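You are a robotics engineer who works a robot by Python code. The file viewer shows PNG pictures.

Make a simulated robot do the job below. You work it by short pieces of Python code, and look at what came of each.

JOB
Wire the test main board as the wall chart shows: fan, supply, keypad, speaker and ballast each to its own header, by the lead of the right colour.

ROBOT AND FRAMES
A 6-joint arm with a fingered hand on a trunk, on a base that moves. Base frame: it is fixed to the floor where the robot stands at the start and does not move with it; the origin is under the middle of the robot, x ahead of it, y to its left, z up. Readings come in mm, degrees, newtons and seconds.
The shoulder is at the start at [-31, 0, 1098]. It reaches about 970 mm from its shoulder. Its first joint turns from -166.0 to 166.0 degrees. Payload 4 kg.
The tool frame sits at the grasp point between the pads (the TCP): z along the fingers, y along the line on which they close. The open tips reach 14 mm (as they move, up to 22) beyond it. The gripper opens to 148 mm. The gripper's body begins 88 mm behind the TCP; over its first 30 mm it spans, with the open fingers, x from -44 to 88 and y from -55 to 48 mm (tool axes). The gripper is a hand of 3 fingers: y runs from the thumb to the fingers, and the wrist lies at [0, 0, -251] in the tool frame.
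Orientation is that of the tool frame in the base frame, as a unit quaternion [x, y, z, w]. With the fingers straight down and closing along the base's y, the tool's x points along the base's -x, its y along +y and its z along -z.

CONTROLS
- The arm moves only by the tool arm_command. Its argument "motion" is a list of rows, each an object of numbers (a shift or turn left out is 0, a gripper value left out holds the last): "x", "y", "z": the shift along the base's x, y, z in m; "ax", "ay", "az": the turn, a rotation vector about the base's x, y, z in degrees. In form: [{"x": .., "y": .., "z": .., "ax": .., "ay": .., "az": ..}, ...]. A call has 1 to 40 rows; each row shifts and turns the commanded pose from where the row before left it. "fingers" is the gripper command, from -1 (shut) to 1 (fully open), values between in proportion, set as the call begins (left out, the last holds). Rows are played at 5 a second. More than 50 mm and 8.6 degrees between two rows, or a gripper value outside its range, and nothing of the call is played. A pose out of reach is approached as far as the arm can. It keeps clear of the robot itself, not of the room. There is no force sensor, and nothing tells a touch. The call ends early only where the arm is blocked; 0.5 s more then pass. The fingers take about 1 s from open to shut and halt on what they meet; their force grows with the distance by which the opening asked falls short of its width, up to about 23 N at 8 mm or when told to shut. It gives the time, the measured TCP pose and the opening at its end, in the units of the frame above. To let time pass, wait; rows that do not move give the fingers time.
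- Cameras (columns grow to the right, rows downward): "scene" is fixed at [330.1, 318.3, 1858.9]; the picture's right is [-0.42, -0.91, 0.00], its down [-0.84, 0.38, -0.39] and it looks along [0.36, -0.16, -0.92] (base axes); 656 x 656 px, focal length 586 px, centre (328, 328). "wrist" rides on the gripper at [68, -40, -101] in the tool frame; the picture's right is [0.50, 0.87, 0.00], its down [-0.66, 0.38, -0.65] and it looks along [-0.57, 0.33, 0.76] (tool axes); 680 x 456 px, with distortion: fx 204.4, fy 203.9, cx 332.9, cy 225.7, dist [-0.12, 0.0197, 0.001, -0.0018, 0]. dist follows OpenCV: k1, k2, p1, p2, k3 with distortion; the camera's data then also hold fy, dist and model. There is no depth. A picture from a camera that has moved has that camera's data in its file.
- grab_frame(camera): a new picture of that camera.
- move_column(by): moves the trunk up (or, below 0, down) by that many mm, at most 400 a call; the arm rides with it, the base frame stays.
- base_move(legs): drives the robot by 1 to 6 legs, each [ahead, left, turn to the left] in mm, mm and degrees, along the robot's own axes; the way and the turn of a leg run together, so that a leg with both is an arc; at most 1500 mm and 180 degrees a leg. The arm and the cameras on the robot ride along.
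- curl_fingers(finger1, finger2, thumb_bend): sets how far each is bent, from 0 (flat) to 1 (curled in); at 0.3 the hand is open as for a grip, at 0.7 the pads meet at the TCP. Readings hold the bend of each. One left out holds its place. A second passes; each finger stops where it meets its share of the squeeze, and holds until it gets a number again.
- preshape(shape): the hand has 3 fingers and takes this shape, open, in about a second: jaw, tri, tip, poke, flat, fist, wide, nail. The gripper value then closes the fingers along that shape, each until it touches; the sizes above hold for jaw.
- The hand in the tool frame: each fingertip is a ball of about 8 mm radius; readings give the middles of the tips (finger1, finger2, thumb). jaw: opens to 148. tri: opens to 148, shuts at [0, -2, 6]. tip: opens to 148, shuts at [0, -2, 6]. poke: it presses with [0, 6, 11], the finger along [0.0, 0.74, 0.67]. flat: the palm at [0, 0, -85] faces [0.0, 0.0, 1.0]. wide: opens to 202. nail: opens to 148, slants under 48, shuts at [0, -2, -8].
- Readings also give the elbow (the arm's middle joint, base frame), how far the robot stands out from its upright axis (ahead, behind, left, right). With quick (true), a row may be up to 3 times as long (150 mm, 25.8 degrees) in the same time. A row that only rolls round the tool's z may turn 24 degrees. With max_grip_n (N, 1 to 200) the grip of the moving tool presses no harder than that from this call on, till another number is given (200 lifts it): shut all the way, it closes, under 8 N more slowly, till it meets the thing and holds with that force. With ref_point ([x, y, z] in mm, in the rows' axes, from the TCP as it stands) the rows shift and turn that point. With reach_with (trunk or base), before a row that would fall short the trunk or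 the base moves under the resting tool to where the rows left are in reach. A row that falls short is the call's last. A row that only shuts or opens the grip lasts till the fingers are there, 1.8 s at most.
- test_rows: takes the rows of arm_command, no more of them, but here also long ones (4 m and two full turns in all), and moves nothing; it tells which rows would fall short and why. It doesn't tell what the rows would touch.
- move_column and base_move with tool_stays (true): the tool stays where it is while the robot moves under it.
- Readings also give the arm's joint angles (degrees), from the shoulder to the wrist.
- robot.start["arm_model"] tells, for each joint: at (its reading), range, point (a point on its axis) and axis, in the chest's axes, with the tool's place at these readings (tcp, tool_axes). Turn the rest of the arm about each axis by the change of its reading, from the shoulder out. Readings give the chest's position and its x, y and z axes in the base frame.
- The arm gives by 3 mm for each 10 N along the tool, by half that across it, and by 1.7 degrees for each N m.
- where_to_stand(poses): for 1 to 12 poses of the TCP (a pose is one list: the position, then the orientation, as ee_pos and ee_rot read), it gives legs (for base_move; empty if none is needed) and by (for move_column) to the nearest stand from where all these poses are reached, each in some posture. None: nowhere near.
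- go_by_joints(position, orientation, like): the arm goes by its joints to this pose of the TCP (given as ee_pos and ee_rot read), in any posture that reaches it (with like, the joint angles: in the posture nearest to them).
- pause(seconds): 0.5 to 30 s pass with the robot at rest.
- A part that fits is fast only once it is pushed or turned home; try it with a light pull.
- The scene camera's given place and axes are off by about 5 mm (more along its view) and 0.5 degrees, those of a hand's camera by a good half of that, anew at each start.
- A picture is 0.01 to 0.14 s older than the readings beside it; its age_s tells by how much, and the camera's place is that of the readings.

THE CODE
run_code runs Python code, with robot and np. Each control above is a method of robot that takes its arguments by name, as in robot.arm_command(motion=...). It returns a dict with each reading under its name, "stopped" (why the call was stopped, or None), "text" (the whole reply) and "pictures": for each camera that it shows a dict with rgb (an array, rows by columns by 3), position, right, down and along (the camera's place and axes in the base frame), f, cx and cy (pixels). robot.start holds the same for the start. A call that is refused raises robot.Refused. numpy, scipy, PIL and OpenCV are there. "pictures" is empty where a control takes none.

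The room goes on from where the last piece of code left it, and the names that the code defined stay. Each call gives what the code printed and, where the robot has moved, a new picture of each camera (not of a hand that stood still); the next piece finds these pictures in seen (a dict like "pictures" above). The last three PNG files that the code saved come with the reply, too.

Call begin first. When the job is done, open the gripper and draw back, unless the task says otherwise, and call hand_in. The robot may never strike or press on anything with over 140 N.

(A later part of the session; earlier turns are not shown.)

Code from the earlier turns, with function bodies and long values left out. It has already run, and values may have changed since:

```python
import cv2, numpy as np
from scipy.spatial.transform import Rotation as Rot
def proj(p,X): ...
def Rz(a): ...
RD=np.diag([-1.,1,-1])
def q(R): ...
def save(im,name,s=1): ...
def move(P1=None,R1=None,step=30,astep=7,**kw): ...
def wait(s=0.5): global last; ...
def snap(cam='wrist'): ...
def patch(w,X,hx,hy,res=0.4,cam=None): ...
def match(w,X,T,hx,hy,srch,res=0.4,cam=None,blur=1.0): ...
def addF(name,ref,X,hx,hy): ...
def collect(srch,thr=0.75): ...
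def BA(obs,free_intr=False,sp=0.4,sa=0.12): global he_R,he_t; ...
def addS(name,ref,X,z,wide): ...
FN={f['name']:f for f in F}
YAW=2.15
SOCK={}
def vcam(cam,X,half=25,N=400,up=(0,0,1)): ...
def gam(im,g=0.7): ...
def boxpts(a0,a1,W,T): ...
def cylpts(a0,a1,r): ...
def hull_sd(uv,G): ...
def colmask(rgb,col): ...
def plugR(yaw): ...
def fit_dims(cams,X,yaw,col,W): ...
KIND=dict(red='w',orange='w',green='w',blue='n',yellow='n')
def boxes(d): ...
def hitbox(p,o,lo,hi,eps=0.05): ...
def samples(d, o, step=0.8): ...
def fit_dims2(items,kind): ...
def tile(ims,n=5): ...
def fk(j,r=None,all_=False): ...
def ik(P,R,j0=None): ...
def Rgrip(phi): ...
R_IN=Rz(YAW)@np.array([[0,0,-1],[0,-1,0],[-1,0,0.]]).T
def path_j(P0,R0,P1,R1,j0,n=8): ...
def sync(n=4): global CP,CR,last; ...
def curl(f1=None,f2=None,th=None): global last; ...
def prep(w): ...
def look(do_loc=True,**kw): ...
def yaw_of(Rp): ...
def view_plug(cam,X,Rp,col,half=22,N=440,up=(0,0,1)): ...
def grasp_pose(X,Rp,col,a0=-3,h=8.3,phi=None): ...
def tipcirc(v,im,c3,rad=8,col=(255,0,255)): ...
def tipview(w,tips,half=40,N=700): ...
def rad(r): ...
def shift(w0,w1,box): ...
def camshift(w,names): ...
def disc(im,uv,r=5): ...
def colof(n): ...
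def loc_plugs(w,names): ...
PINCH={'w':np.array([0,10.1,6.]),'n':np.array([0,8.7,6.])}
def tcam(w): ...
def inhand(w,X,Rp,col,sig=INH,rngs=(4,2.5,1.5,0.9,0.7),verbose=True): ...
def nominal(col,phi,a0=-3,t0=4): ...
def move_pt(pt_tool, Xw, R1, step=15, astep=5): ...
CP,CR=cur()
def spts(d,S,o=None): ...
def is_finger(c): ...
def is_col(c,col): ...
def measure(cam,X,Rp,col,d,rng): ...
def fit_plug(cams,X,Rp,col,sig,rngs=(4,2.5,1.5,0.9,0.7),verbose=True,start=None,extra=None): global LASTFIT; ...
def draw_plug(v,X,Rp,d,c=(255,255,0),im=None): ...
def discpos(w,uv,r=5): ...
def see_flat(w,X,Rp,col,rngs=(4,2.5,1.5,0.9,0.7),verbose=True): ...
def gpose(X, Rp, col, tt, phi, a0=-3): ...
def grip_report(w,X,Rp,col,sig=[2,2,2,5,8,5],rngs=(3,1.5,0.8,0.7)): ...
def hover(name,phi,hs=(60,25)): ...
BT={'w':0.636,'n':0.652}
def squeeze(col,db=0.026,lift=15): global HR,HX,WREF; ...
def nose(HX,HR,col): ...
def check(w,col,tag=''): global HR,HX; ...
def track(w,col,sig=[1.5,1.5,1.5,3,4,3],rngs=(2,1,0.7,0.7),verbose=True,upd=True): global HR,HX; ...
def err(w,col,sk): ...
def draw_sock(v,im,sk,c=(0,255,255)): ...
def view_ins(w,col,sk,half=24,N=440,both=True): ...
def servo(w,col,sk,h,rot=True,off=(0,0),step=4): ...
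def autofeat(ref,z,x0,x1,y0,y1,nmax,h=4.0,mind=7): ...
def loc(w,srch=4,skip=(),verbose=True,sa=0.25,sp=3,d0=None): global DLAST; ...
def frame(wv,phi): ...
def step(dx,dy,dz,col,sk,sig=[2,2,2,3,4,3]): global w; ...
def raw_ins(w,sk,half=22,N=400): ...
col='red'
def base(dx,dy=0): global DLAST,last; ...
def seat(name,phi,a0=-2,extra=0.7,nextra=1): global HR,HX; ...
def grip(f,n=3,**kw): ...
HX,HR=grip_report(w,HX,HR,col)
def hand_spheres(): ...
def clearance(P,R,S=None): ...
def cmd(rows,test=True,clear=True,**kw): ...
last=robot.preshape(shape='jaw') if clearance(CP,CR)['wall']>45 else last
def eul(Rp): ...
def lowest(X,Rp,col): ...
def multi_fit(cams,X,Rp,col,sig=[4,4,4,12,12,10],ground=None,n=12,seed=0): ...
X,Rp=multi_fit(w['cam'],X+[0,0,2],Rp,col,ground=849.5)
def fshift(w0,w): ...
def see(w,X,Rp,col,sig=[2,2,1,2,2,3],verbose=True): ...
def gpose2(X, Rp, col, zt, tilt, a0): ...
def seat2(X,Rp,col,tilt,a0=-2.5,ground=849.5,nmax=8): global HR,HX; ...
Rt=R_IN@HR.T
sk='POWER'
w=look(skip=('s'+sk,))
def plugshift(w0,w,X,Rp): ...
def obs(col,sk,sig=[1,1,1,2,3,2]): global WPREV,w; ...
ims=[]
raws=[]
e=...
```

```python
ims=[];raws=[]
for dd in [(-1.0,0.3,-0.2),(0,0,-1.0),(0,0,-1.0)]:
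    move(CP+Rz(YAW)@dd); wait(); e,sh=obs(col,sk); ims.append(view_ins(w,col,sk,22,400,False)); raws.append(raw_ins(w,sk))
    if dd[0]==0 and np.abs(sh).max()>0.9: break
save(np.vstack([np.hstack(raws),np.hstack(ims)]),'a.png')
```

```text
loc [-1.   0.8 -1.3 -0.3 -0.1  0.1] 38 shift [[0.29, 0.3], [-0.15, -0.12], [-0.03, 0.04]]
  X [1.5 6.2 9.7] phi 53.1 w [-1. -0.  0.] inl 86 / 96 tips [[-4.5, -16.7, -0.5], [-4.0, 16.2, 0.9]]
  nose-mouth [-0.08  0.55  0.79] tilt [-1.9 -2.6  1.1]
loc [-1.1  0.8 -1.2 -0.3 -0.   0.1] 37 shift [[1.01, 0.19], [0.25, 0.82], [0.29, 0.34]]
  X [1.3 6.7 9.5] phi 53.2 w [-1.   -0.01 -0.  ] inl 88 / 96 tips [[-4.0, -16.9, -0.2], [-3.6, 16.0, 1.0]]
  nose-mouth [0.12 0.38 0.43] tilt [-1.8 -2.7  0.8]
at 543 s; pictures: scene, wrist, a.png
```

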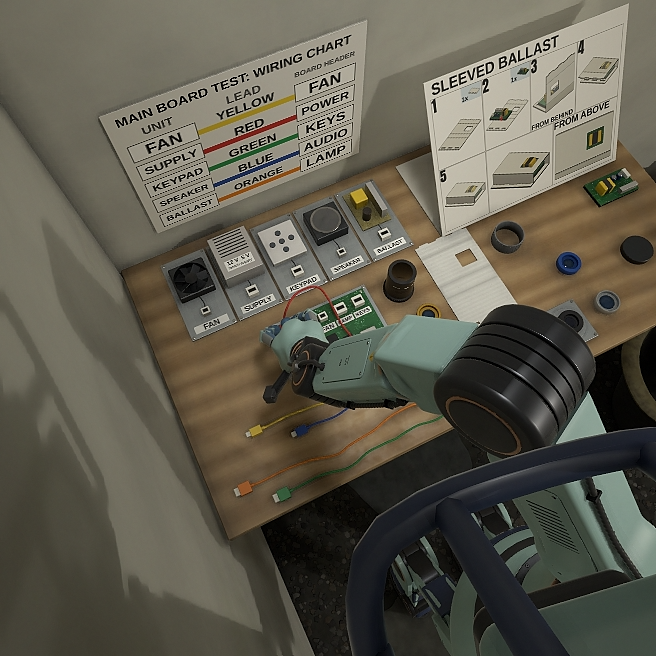

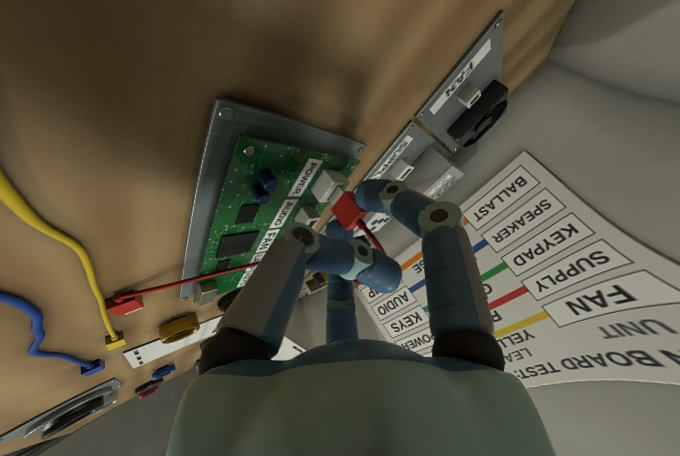

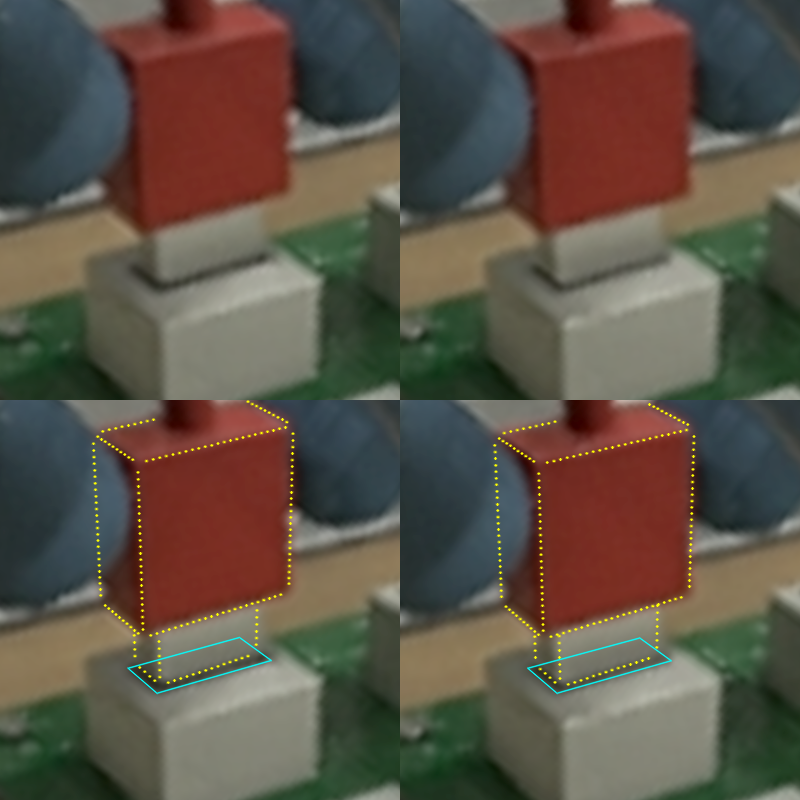

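```python
def sockpatch(w,sk,hx=9,hy=13,res=0.1):
    xs=np.arange(hx,-hx-1e-6,-res);ys=np.arange(hy,-hy-1e-6,-res);Y,X=np.meshgrid(ys,xs)
    P=np.stack([X.ravel(),Y.ravel(),0*X.ravel()],1)@Rz(YAW).T+SOCK[sk]; uv=proj(w['cam'],P).astype(np.float32)
    return cv2.remap(w['g'],uv[:,0].reshape(X.shape),uv[:,1].reshape(X.shape),cv2.INTER_CUBIC),xs,ys
def gaps(w,sk):
    im,xs,ys=sockpatch(w,sk); hw=7.4 if FN['s'+sk]['hy']>7 else 4.85; out={}
    def one(p,s,lo,hi):
        a=p[np.argmin(abs(s-lo))];b=p[np.argmin(abs(s-hi))]; k=(s>=min(lo,hi))&(s<=max(lo,hi)); base=a+(b-a)*(s[k]-lo)/(hi-lo)
        dk=(base-p[k])/(base-0.27*base); return round(float(dk.sum()*0.1),2),round(float((dk*s[k]).sum()/max(dk.sum(),1e-3)),2)
    out['frontL']=one(im[:,(ys>0.5)&(ys<hw-2)].mean(1),xs,-6.5,1.0); out['frontR']=one(im[:,(ys<-0.5)&(ys>-hw+2)].mean(1),xs,-6.5,1.0)
    out['left']=one(im[abs(xs+0.3)<1.2].mean(0),ys,hw+2.2,hw-4)
    return out
print(gaps(WPREV,sk),gaps(w,sk))
o=[np.clip(sockpatch(x,sk,res=0.05)[0]*1.5,0,255).astype(np.uint8) for x in (WPREV,w)]
for im in o: cv2.rectangle(im,(int((13-7.4)*20),int((9-3.35)*20)),(int((13+7.4)*20),int((9+3.35)*20)),255,1)
save(np.hstack(o),'a.png')
```

```text
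{'frontL': (1.95, -2.49), 'frontR': (1.95, -1.99), 'left': (1.72, 6.71)} {'frontL': (1.71, -2.5), 'frontR': (1.74, -2.21), 'left': (1.22, 6.99)}
at 543 s; pictures: a.png
```

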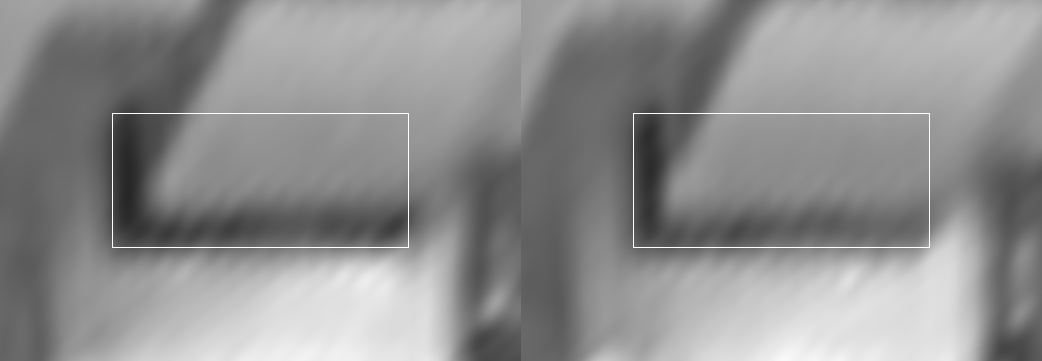

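```python
ims=[];raws=[]
for dd in [(0,0.3,-1.0),(0,0,-1.0),(0,0,-1.0)]:
    move(CP+Rz(YAW)@dd); wait(); e,sh=obs(col,sk); print(gaps(w,sk)); ims.append(view_ins(w,col,sk,22,400,False)); raws.append(raw_ins(w,sk))
    if np.abs(sh).max()>2.5: break
save(np.vstack([np.hstack(raws),np.hstack(ims)]),'a.png')
```

```text
loc [-1.1  0.6 -2.2 -0.3 -0.   0.1] 35 shift [[1.85, 1.99], [1.88, 2.44], [-0.02, 0.65]]
  X [0.4 8.8 9. ] phi 51.6 w [-1.   -0.    0.01] inl 89 / 98 tips [[-3.3, -16.7, 1.7], [-2.9, 16.7, 1.0]]
  nose-mouth [ 0.98 -0.26  0.11] tilt [-1.6 -1.2  1.3]
{'frontL': (1.64, -2.56), 'frontR': (1.94, -2.21), 'left': (1.61, 6.79)}
loc [-0.1  0.1 -1.  -0.3 -0.   0.1] 32 shift [[-0.84, -0.04], [-0.78, 0.03], [-0.32, -0.18]]
  X [0.5 8.2 8.6] phi 51.4 w [-1.   -0.03  0.  ] inl 81 / 90 tips [[-3.1, -16.6, 1.5], [-1.7, 15.4, 1.4]]
  nose-mouth [ 1.11 -0.45  0.22] tilt [-0.8 -0.8 -0.2]
{'frontL': (2.05, -2.36), 'frontR': (1.91, -2.25), 'left': (1.48, 6.56)}
loc [ 0.   0.5 -1.5 -0.3 -0.   0.1] 29 shift [[0.99, 1.92], [1.75, 2.0], [-0.26, 0.61]]
  X [0.1 9.4 7.6] phi 49.7 w [-1.   -0.04  0.  ] inl 79 / 88 tips [[-1.4, -16.8, 1.9], [-1.4, 16.3, 1.1]]
  nose-mouth [ 1.07 -0.25  0.3 ] tilt [-0.6  0.9 -0.6]
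{'frontL': (2.11, -2.32), 'frontR': (2.15, -2.18), 'left': (1.66, 6.78)}
at 546 s; pictures: scene, wrist, a.png
```

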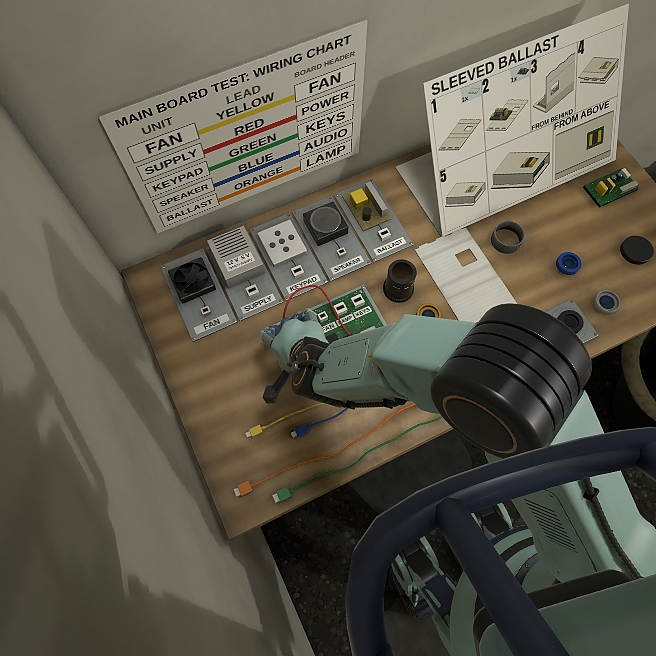

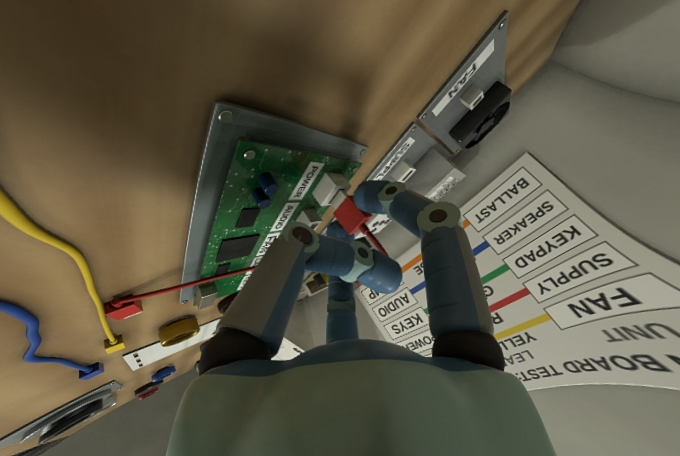

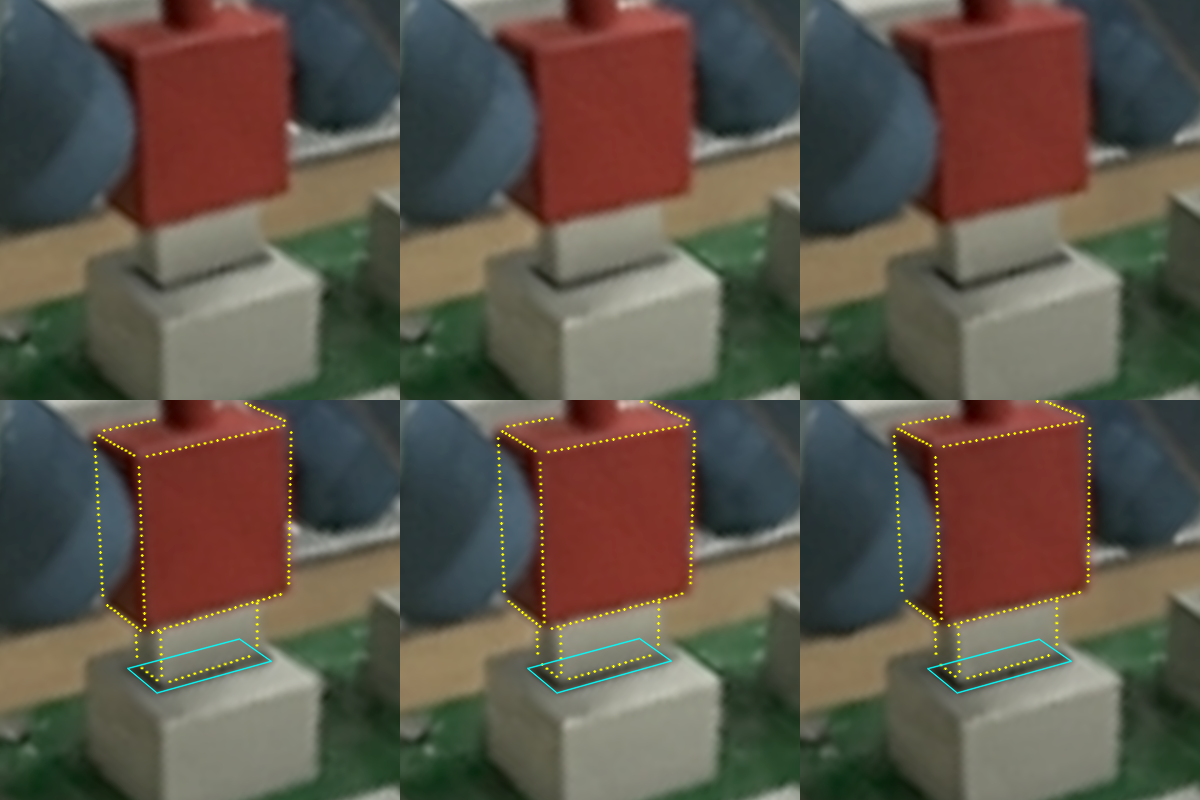

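```python
ims=[];raws=[]
def rec(): ims.append(view_ins(w,col,sk,22,400,False)); raws.append(raw_ins(w,sk))
def out(n=4): save(np.vstack([np.vstack([tile(raws[i:i+n],n),tile(ims[i:i+n],n)]) for i in range(0,len(ims),n)]),'a.png')
move(CP+[0,0,2.2]); wait(); e,sh=obs(col,sk); rec()
move(CP+Rz(YAW)@[-0.4-e[0],0.2-e[1],0]); wait(); e,sh=obs(col,sk); rec()
for i in range(2):
    move(CP+Rz(YAW)@[-0.4-e[0],0.2-e[1],-0.9]); wait(); e,sh=obs(col,sk); print(gaps(w,sk)); rec()
    if np.abs(sh).max()>0.9: break
out()
```

```text
loc [ 0.   0.6 -1.7 -0.3 -0.   0.1] 38 shift [[-0.97, -1.99], [-0.41, -2.05], [-0.41, -0.36]]
  X [0.4 8.7 9. ] phi 48.5 w [-1.   -0.02  0.01] inl 73 / 86 tips [[-3.0, -16.7, 2.0], [-2.9, 16.4, 1.8]]
  nose-mouth [ 1.05 -0.12  0.74] tilt [-1.   2.   0.4]
loc [ 0.6  0.7 -1.7 -0.3 -0.   0.1] 39 shift [[-0.02, 0.66], [-0.01, 0.18], [-0.02, 0.07]]
  X [0.1 9.  9.4] phi 49.1 w [-1.   -0.01  0.  ] inl 80 / 95 tips [[-3.4, -16.9, 2.5], [-2.8, 16.2, 2.4]]
  nose-mouth [ 0.92 -0.17  0.61] tilt [-1.7  1.4  0.7]
loc [ 1.   0.8 -1.8 -0.3 -0.   0.1] 31 shift [[1.15, 1.17], [1.09, 0.58], [0.19, 0.19]]
  X [ 0.  10.   9.1] phi 50.4 w [-1.    0.01 -0.01] inl 75 / 85 tips [[-3.0, -16.9, 2.9], [-1.6, 16.2, 2.9]]
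  nose-mouth [ 0.97 -0.21  0.53] tilt [-3.1 -0.   0.8]
{'frontL': (2.24, -2.25), 'frontR': (2.5, -1.88), 'left': (1.34, 7.01)}
at 550 s; pictures: scene, wrist, a.png
```

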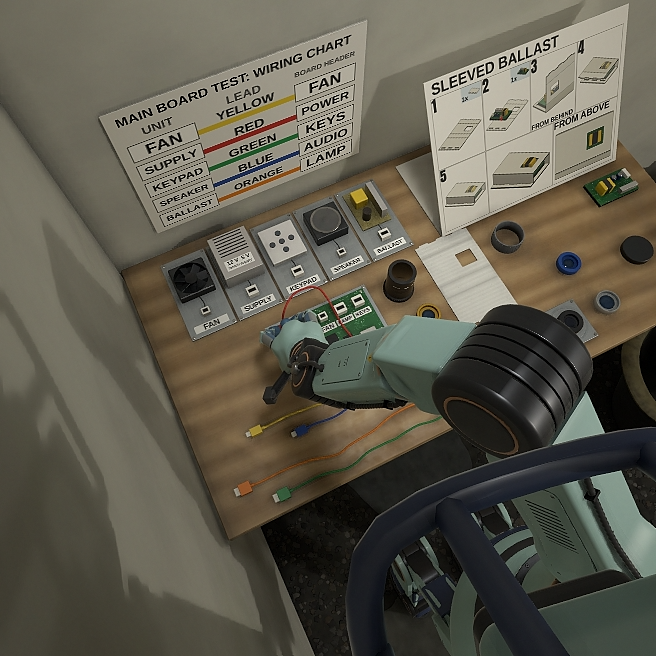

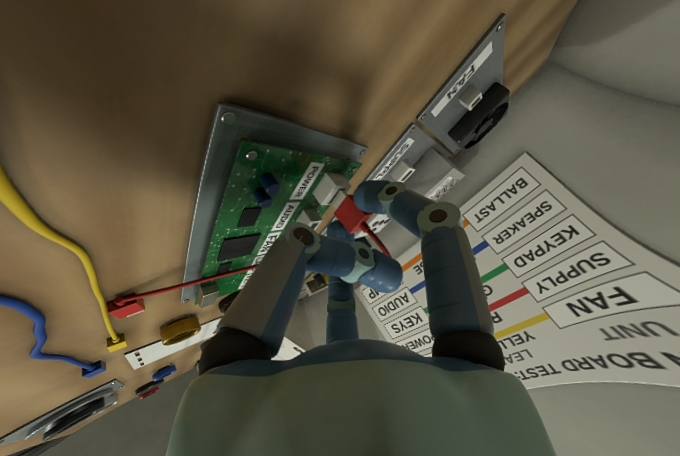

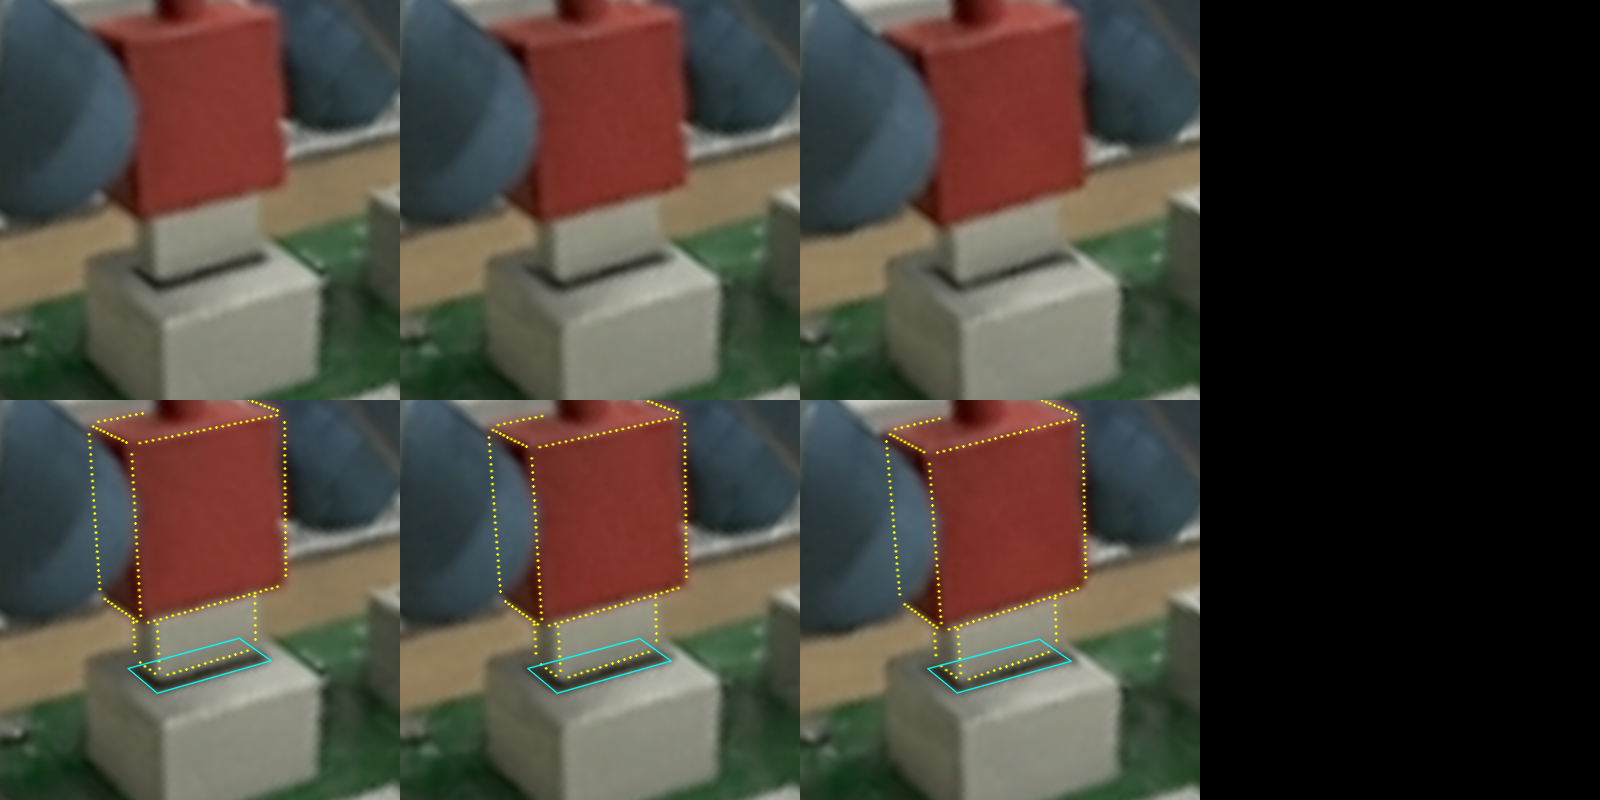

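```python
ims=[];raws=[]
move(CP+[0,0,5]); wait(); e,sh=obs(col,sk); rec()
servo(w,col,sk,3.0,off=(-0.9,0.5)); e,sh=obs(col,sk); rec()
for i in range(4):
    dz=-min(1.2,max(0.6,e[2]-0.6))
    move(CP+Rz(YAW)@[-0.9-e[0],0.5-e[1],dz]); wait(); e,sh=obs(col,sk); rec()
    if np.abs(sh[:2]).max()>0.9 or e[2]<-1: break
out(3)
```

```text
loc [ 1.   0.8 -1.2 -0.3 -0.   0.1] 40 shift [[-2.77, 3.42], [4.27, -7.34], [-0.28, -0.36]]
  X [ 0.4 10.   9.1] phi 49.5 w [-1.    0.   -0.01] inl 16 / 20 tips [[-2.8, -16.6, 3.0], [-1.7, 16.5, 2.9]]
  nose-mouth [0.59 0.19 6.13] tilt [-2.8  1.   0.8]
loc [-0.2  1.8 -2.  -0.1  0.   0.2] 25 shift [[-0.04, -0.06], [-3.31, -1.19], [-0.31, 0.44]]
  X [0.3 9.9 9. ] phi 47.9 w [-1.    0.01 -0.02] inl 18 / 23 tips [[-2.8, -16.6, 2.9], [-1.4, 16.4, 2.8]]
  nose-mouth [-2.69  1.47  2.2 ] tilt [-0.3  1.6  0.1]
loc [-0.6  1.  -1.9 -0.1  0.   0.3] 28 shift [[-0.21, 0.71], [0.26, 0.17], [0.34, -0.28]]
  X [0.2 9.9 8.4] phi 48.2 w [-1.    0.01 -0.03] inl 19 / 28 tips [[-2.6, -16.7, 2.6], [-0.8, 16.3, 2.4]]
  nose-mouth [-1.58 -0.61  1.6 ] tilt [-0.8  1.3 -0. ]
loc [-0.9  0.8 -0.9 -0.1  0.   0.3] 28 shift [[0.01, 0.05], [-0.05, 0.02], [-0.2, 0.2]]
  X [0.2 9.9 8.3] phi 48.8 w [-1.    0.02 -0.03] inl 17 / 26 tips [[-2.7, -16.7, 2.5], [-0.6, 16.4, 2.2]]
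  nose-mouth [-1.06  0.2   1.65] tilt [-1.3  0.6 -0.1]
loc [-0.1  0.1 -0.8 -0.1  0.   0.2] 29 shift [[0.23, 0.3], [0.52, -0.08], [-0.02, 0.06]]
  X [-0.4  9.9  8.2] phi 50.3 w [-1.    0.03 -0.05] inl 21 / 27 tips [[-1.4, -15.8, 1.6], [-0.4, 15.8, 2.2]]
  nose-mouth [ 0.23 -1.09  0.77] tilt [-2.3 -0.8 -0.1]
loc [-0.3  0.3 -1.3 -0.1  0.   0.2] 28 shift [[-1.59, 2.32], [0.21, 1.06], [-1.46, 0.57]]
  X [-0.5  9.3  6.9] phi 50.0 w [-1.    0.02 -0.04] inl 24 / 35 tips [[-0.2, -16.8, 1.5], [0.1, 15.5, 0.3]]
  nose-mouth [-2.43  0.77  0.3 ] tilt [-1.4 -0.6 -0.2]
at 558 s; pictures: scene, wrist, a.png
```

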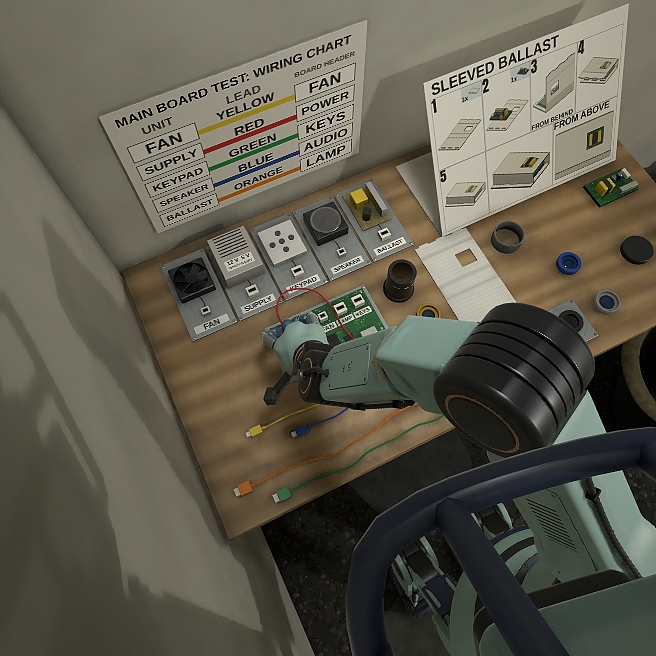

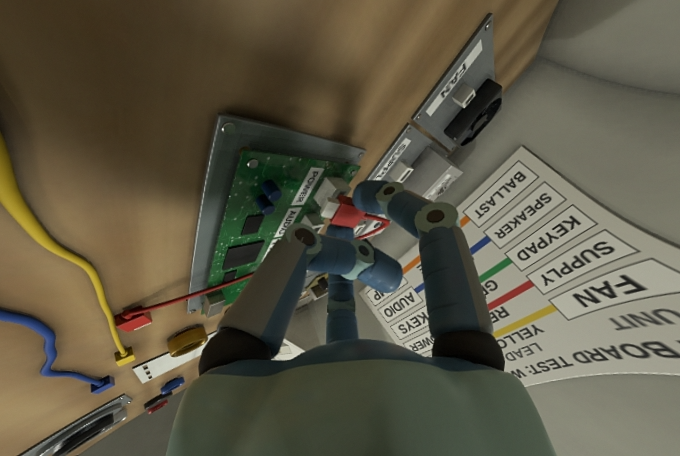

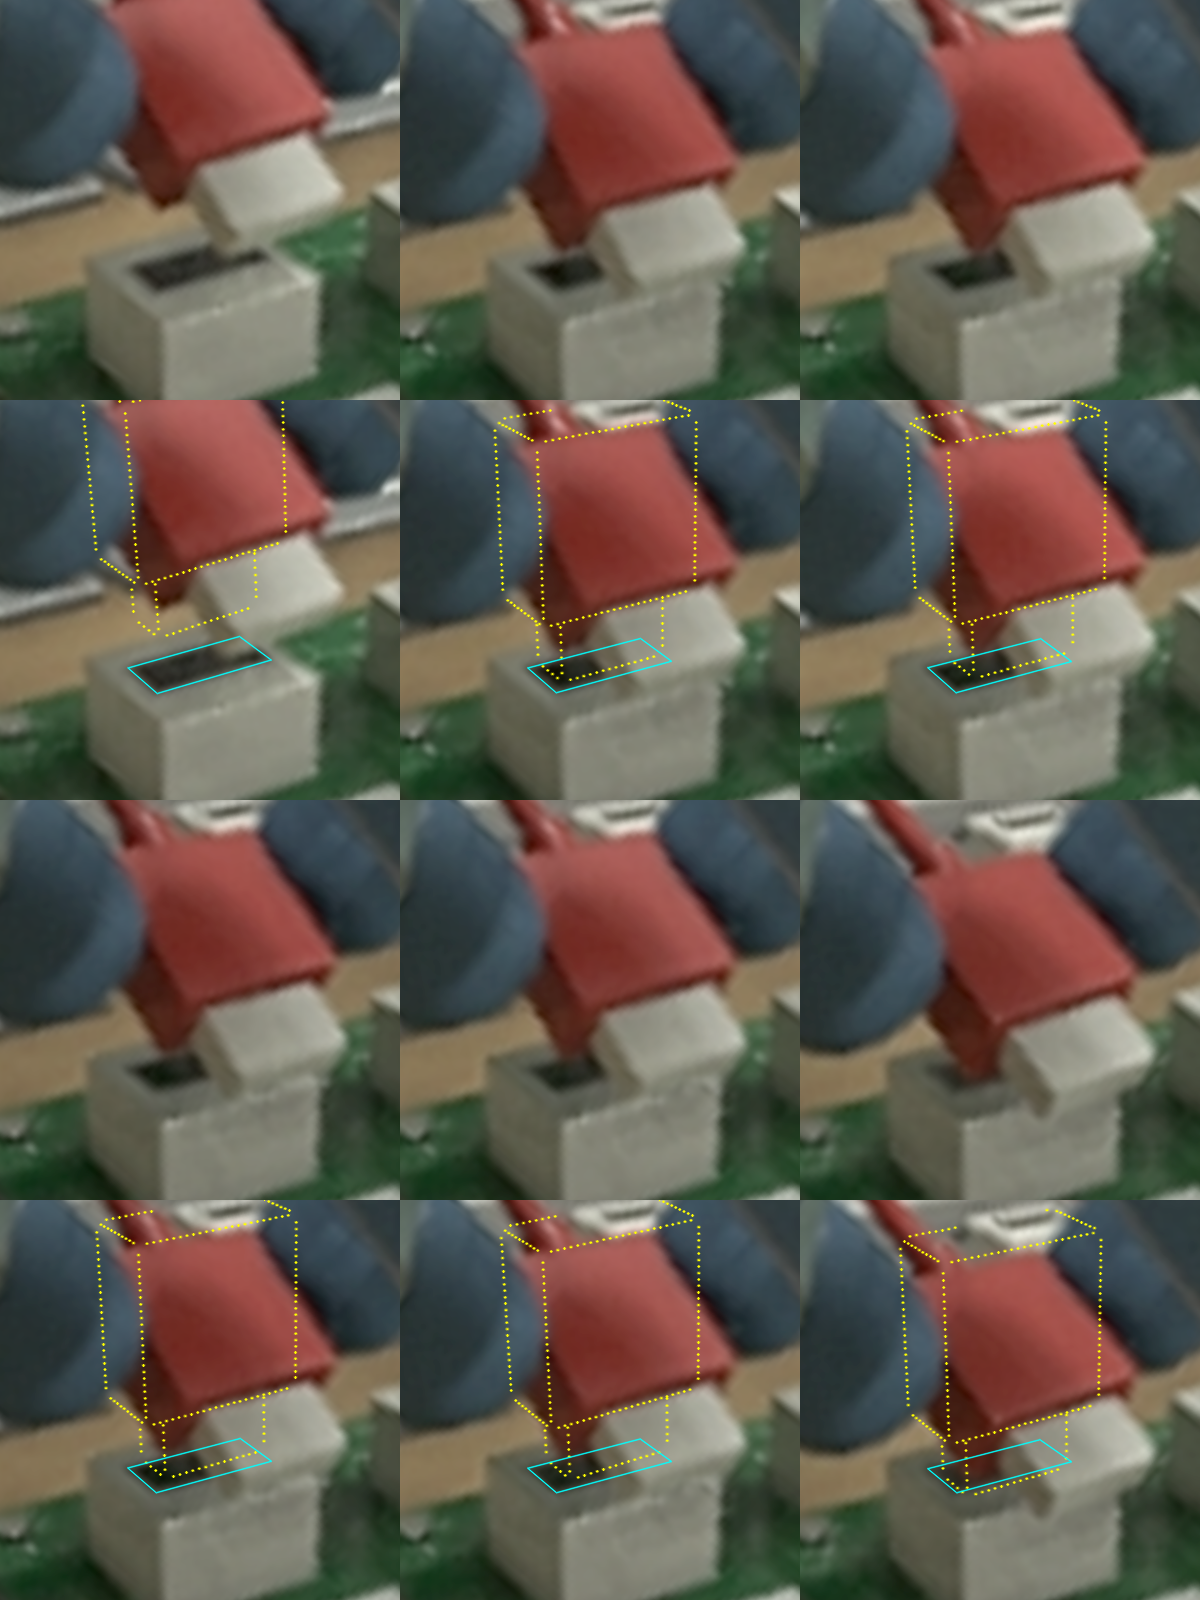

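```python
move(CP+[0,0,10]); wait(); w=look()
def refind(w,col,phis=(0,15,30,45,60,75),a0=-2,t0=2):
    global HX,HR
    tips=np.array(w['tips'][:2]); best=None
    ex=lambda X,R:[((tips.mean(0)-X)@R[:,1])/0.5]
    wv=tips[1]-tips[0]
    for ph in phis:
        R0=frame(0.5*wv/np.linalg.norm(wv)+0.5*np.array([-1,0,0]),ph); X0=tips.mean(0)-R0@[a0,0,t0]
        X2,R2=fit_plug(tcam(w),X0,R0,col,[3,1,2,6,10,6],rngs=(4,2.5,1.5,0.9,0.7),verbose=False,extra=ex)
        if best is None or LASTFIT['inl']>best[0]: best=(LASTFIT['inl'],X2,R2)
    HX,HR=best[1:]; track(w,col)
refind(w,col); err(w,col,sk); save(view_ins(w,col,sk,35,500),'a.png'); print(last['joint angles'])
```

```text
loc [-0.48 -0.55 -1.58 -0.12 -0.01  0.24] inl 36 / 41 med 0.16
  X [0.5 6.1 8.7] phi -13.6 w [-1.    0.07 -0.01] inl 72 / 79 tips [[-2.5, -15.3, 2.4], [-0.8, 15.7, 2.5]]
  nose-mouth [-19.83   0.21  16.14] tilt [-6.3 62.8  1.7]
[-26.1, 25.4, 0.0, 120.5, -124.5, 21.9, 143.1]
at 559 s; pictures: scene, wrist, a.png
```

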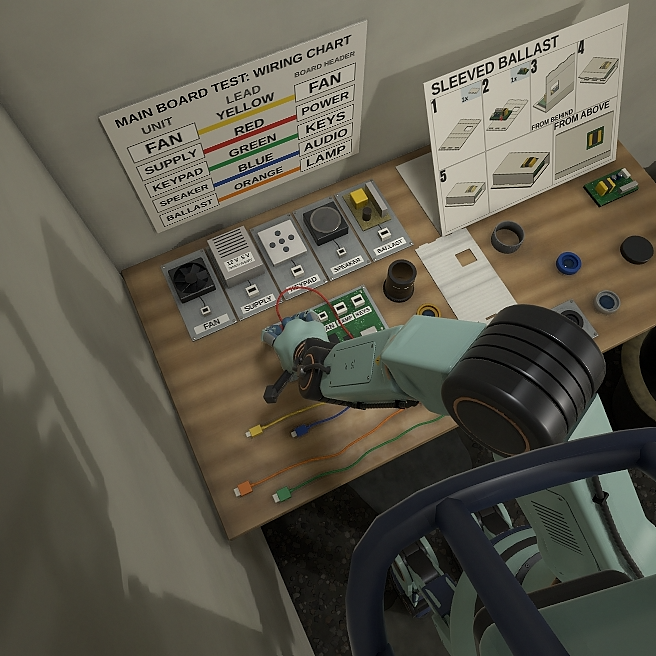

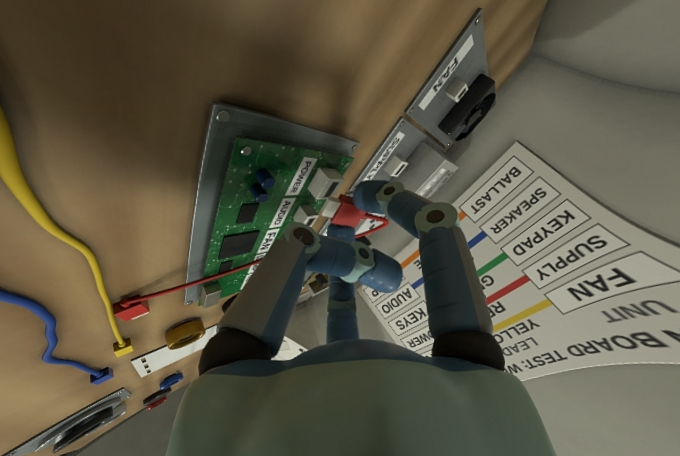

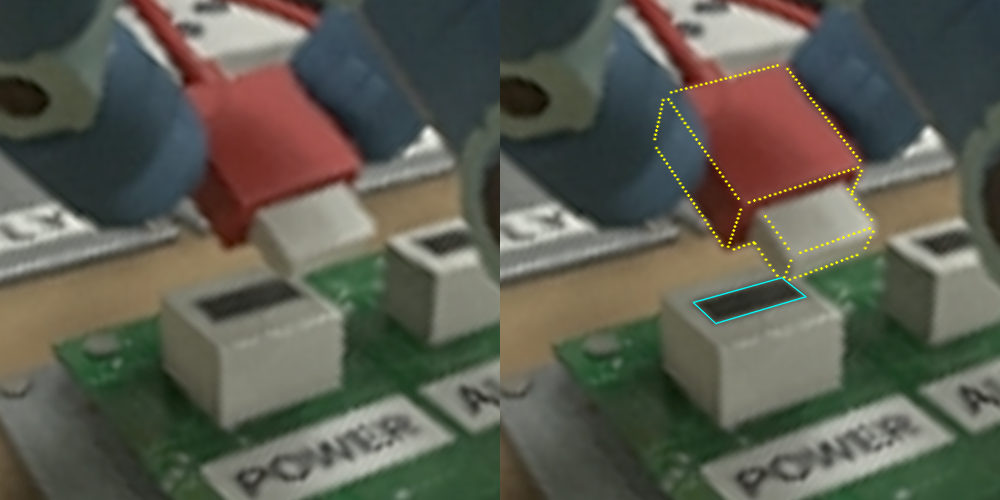

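```python
curl(0.654,0.654); wait(); w=look(); track(w,col,sig=[2,2,2,4,8,4])
def theta(w):
    a=Rz(-YAW)@w['TR']@HR[:,0]; return np.degrees(np.arctan2(-a[0],-a[2]))
def pivot_to(th):
    # predicted pose of the plug in the hand after a pivot about the pinch line
    global HX,HR
    m=np.array(w['tips'][:2]).mean(0); Q=Rot.from_rotvec(HR[:,1]*(theta(w)-th),degrees=True).as_matrix()
    HX=m+Q@(HX-m); HR=Q@HR
ct=np.array([17.7,0,2.8])
Cw=SOCK[sk]+Rz(YAW)@[9.3,0,-3.0]
def put(pt_tool,Xw,step=4): move(CP+Xw-(w['TP']+w['TR']@pt_tool),step=step); wait()
put(HX+HR@ct,Cw+[2.5,0,14],8); w=look(); track(w,col,sig=[2,2,2,4,8,4])
put(HX+HR@ct,Cw+[2.0,0,0]); w=look(); track(w,col,sig=[2,2,2,4,8,4]); err(w,col,sk); print(theta(w))
ims=[view_ins(w,col,sk,32,400,False)]
for th in (48,32):
    pivot_to(th); put(HX+HR@ct,Cw,2); w=look(); track(w,col,sig=[2,2,2,4,12,4],rngs=(4,2.5,1.5,0.8,0.7)); print(theta(w)); ims.append(view_ins(w,col,sk,32,400,False))
    if LASTFIT['inl']<40 or abs(theta(w)-th)>14: break
save(np.hstack(ims),'a.png')
```

```text
loc [-0.45 -0.54 -1.61 -0.11 -0.01  0.24] inl 38 / 43 med 0.14
  X [-0.1  5.9  7.8] phi -12.9 w [-1.    0.    0.01] inl 68 / 82 tips [[-3.3, -15.5, 2.9], [-1.1, 15.9, 2.2]]
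loc [-1.74  1.09 -1.53 -0.16 -0.01  0.18] inl 50 / 63 med 0.19
  X [-0.   5.6  7.7] phi -16.3 w [-1.   -0.02  0.01] inl 62 / 69 tips [[-3.1, -15.5, 3.0], [-1.6, 15.9, 2.3]]
loc [-0.1   0.4  -1.24 -0.16 -0.05  0.19] inl 39 / 47 med 0.15
  X [-0.1  5.9  7.8] phi -14.4 w [-1.   -0.01  0.  ] inl 58 / 75 tips [[-3.0, -15.6, 3.0], [-1.2, 15.9, 2.2]]
  nose-mouth [14.67 -0.97 -5.62] tilt [-1.4 63.9  0.6]
63.8782948391249
loc [ 0.06  1.19 -2.2  -0.16 -0.04  0.21] inl 40 / 50 med 0.18
  X [-0.2  6.6  8.2] phi -7.6 w [-1.    0.01  0.01] inl 57 / 75 tips [[-2.9, -15.6, 2.8], [-0.5, 15.8, 2.5]]
57.02949768252017
loc [-0.56  1.01 -1.76 -0.12  0.02  0.19] inl 40 / 51 med 0.18
  X [-0.2  7.4  9.3] phi 11.3 w [-1.    0.    0.03] inl 57 / 75 tips [[-2.9, -15.7, 2.6], [-0.8, 15.6, 3.7]]
38.26942157858338
at 568 s; pictures: scene, wrist, a.png
```

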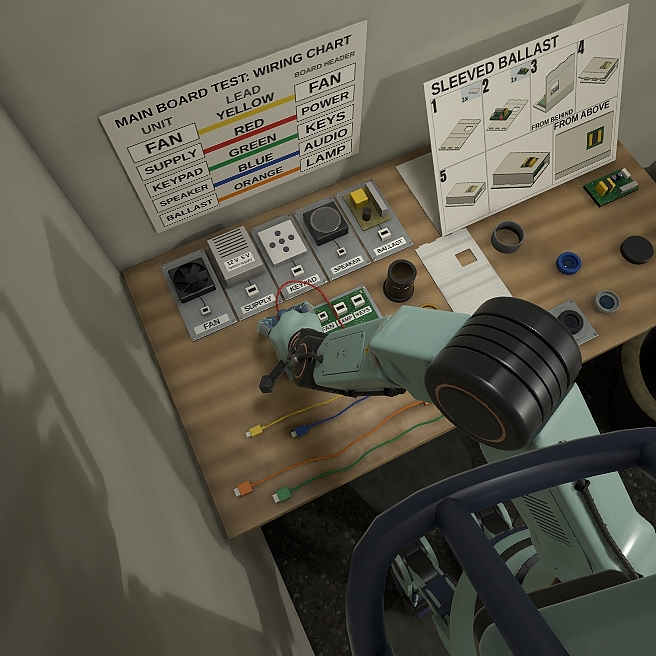

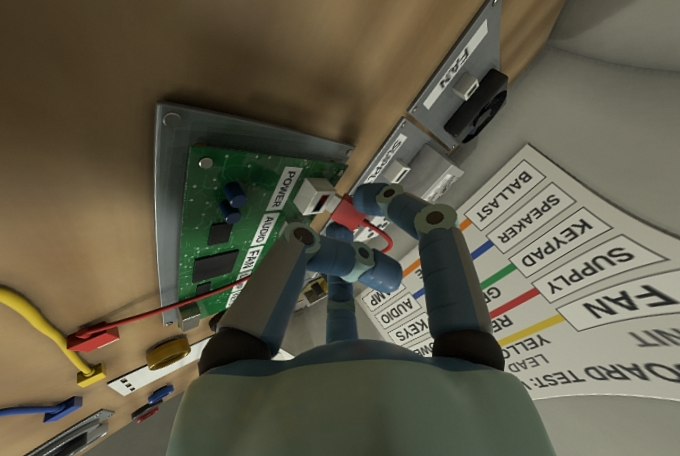

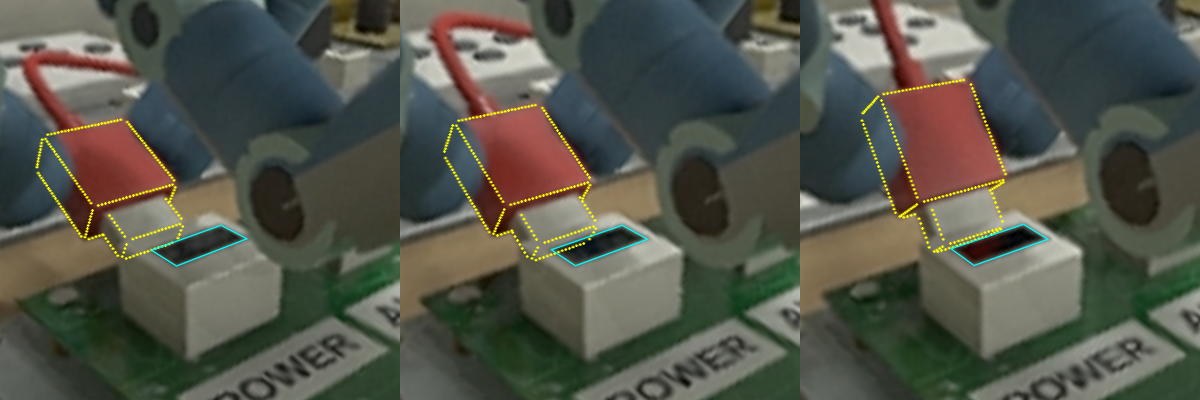

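```python
ims=[]; Cw=SOCK[sk]+Rz(YAW)@[9.0,0,-3.5]
for th in (20,4,-8):
    pivot_to(th); put(HX+HR@ct,Cw,2); w=look(); track(w,col,sig=[2,2,2,4,12,4],rngs=(4,2.5,1.5,0.8,0.7)); print(theta(w),Rz(-YAW)@(w['TP']+w['TR']@(HX+HR@ct)-SOCK[sk])); ims.append(view_ins(w,col,sk,32,400,False))
    if LASTFIT['inl']<40 or abs(theta(w)-th)>14: break
else:
    curl(0.668,0.668); wait(); w=look(); track(w,col,sig=[2,2,2,4,8,4],rngs=(4,2.5,1.5,0.8,0.7)); print(theta(w),last['fingertips']); ims.append(view_ins(w,col,sk,32,400,False))
save(np.hstack(ims),'a.png')
```

```text
loc [-0.54  0.88 -1.33 -0.13  0.01  0.19] inl 38 / 49 med 0.19
  X [0.  8.  8.9] phi 24.7 w [-1.    0.01  0.04] inl 63 / 76 tips [[-2.8, -15.5, 1.7], [-0.9, 15.9, 3.5]]
24.851947328423055 [ 6.93939817 -0.00880589 -2.17309163]
loc [ 0.16  0.54 -0.92 -0.13 -0.    0.21] inl 36 / 50 med 0.20
  X [-0.1  9.3  9.7] phi 37.5 w [-1.    0.03  0.04] inl 61 / 89 tips [[-2.9, -15.7, 2.2], [-0.8, 15.6, 4.9]]
11.972023213405876 [ 7.93466486 -1.0899331  -2.94307737]
loc [-1.07  0.33 -0.41 -0.1  -0.01  0.24] inl 31 / 39 med 0.16
  X [-0.1 10.5  9.2] phi 60.1 w [-1.    0.03  0.05] inl 68 / 81 tips [[-2.3, -15.7, 1.7], [-1.7, 15.6, 5.0]]
-10.582202262592418 [ 8.49986541  0.11100716 -2.95389228]
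loc [-1.07  0.28 -0.47 -0.09  0.02  0.23] inl 29 / 36 med 0.16
  X [ 0.8 10.3 10.1] phi 63.2 w [-0.99  0.12  0.04] inl 65 / 73 tips [[-2.1, -14.7, 3.1], [-1.6, 14.9, 4.6]]
-13.63864236356824 [[15.1, 6.8, 6.3], [-14.5, 8.7, 7.2], [-0.3, 29.5, -38.5]]
at 574 s; pictures: scene, wrist, a.png
```

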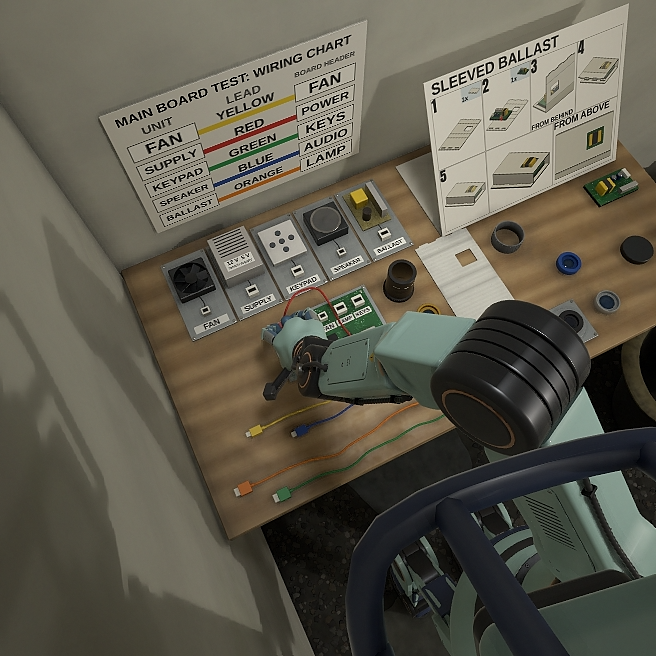

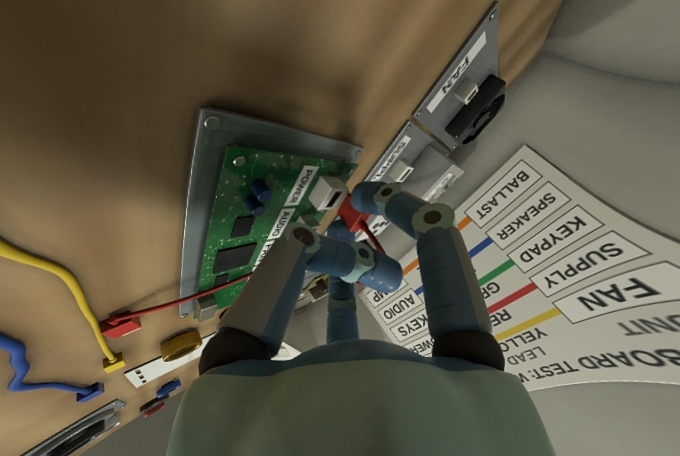

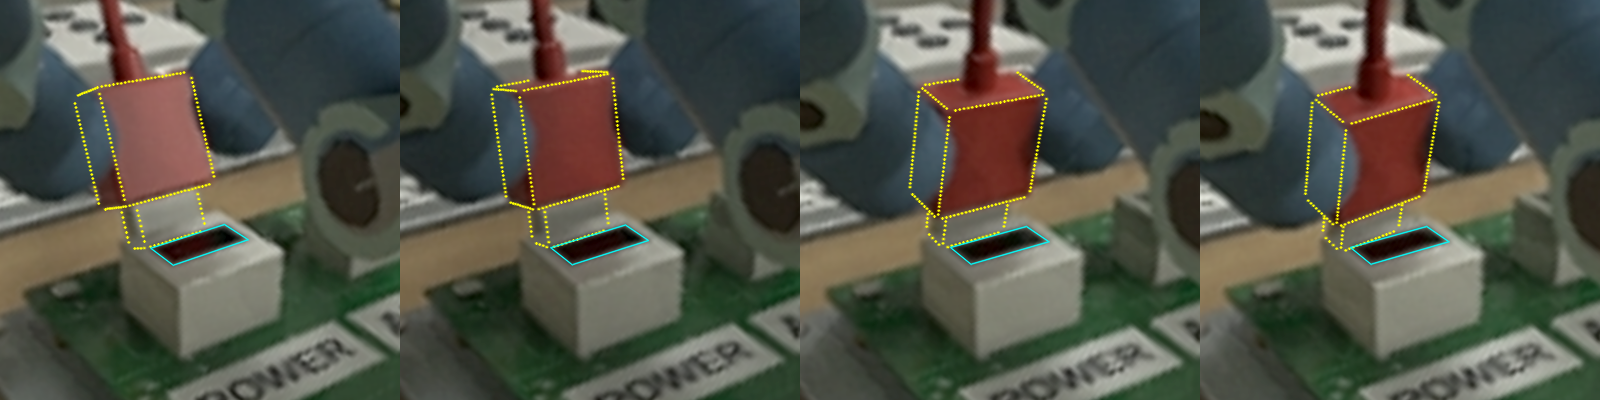

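```python
ims=[];raws=[]
move(CP+[2.5,0,0]); move(CP+[0,0,11],step=4); wait(); w=look(); track(w,col,sig=[2,2,2,4,10,4],rngs=(4,2.5,1.5,0.8,0.7)); err(w,col,sk); rec()
assert LASTFIT['inl']>45
servo(w,col,sk,6,off=(-0.8,0.4)); e,sh=obs(col,sk,sig=[1,1,1,2,5,2]); rec(); print(last['joint angles'])
assert LASTFIT['inl']>45
servo(w,col,sk,2.6,off=(-0.8,0.4)); e,sh=obs(col,sk); rec(); print(gaps(w,sk))
out(3)
```

```text
loc [-1.29  1.14 -0.87 -0.13  0.02  0.21] inl 40 / 51 med 0.17
  X [ 0.7 10.1 10.3] phi 59.6 w [-0.99  0.12  0.05] inl 67 / 77 tips [[-2.1, -14.9, 2.9], [-1.6, 14.7, 4.7]]
  nose-mouth [13.74  0.89  6.96] tilt [ -0.8 -10.1   7.7]
loc [-1.7  0.5 -1.1  0.1 -0.1  0.2] 31 shift [[0.16, 1.3], [-0.39, 0.01], [0.31, 0.01]]
  X [ 0.6 10.  10.4] phi 58.9 w [-0.99  0.13  0.05] inl 62 / 76 tips [[-2.3, -15.0, 2.8], [-1.6, 14.6, 4.8]]
  nose-mouth [-1.47 -0.35  5.69] tilt [-0.3  0.6  0.4]
[-26.1, 25.7, 0.0, 112.9, -73.1, 18.8, 98.9]
loc [-1.5  1.  -0.5 -0.2  0.4  0.2] 30 shift [[0.27, 0.39], [0.08, 0.09], [0.97, 0.34]]
  X [ 0.5  9.9 10.4] phi 58.7 w [-0.99  0.14  0.05] inl 67 / 82 tips [[-2.2, -15.0, 2.7], [-1.7, 14.6, 4.9]]
  nose-mouth [-0.85  0.81  3.  ] tilt [-0.   0.7  0.3]
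{'frontL': (3.75, -1.92), 'frontR': (3.74, -2.02), 'left': (3.65, 5.72)}
at 579 s; pictures: scene, wrist, a.png
```

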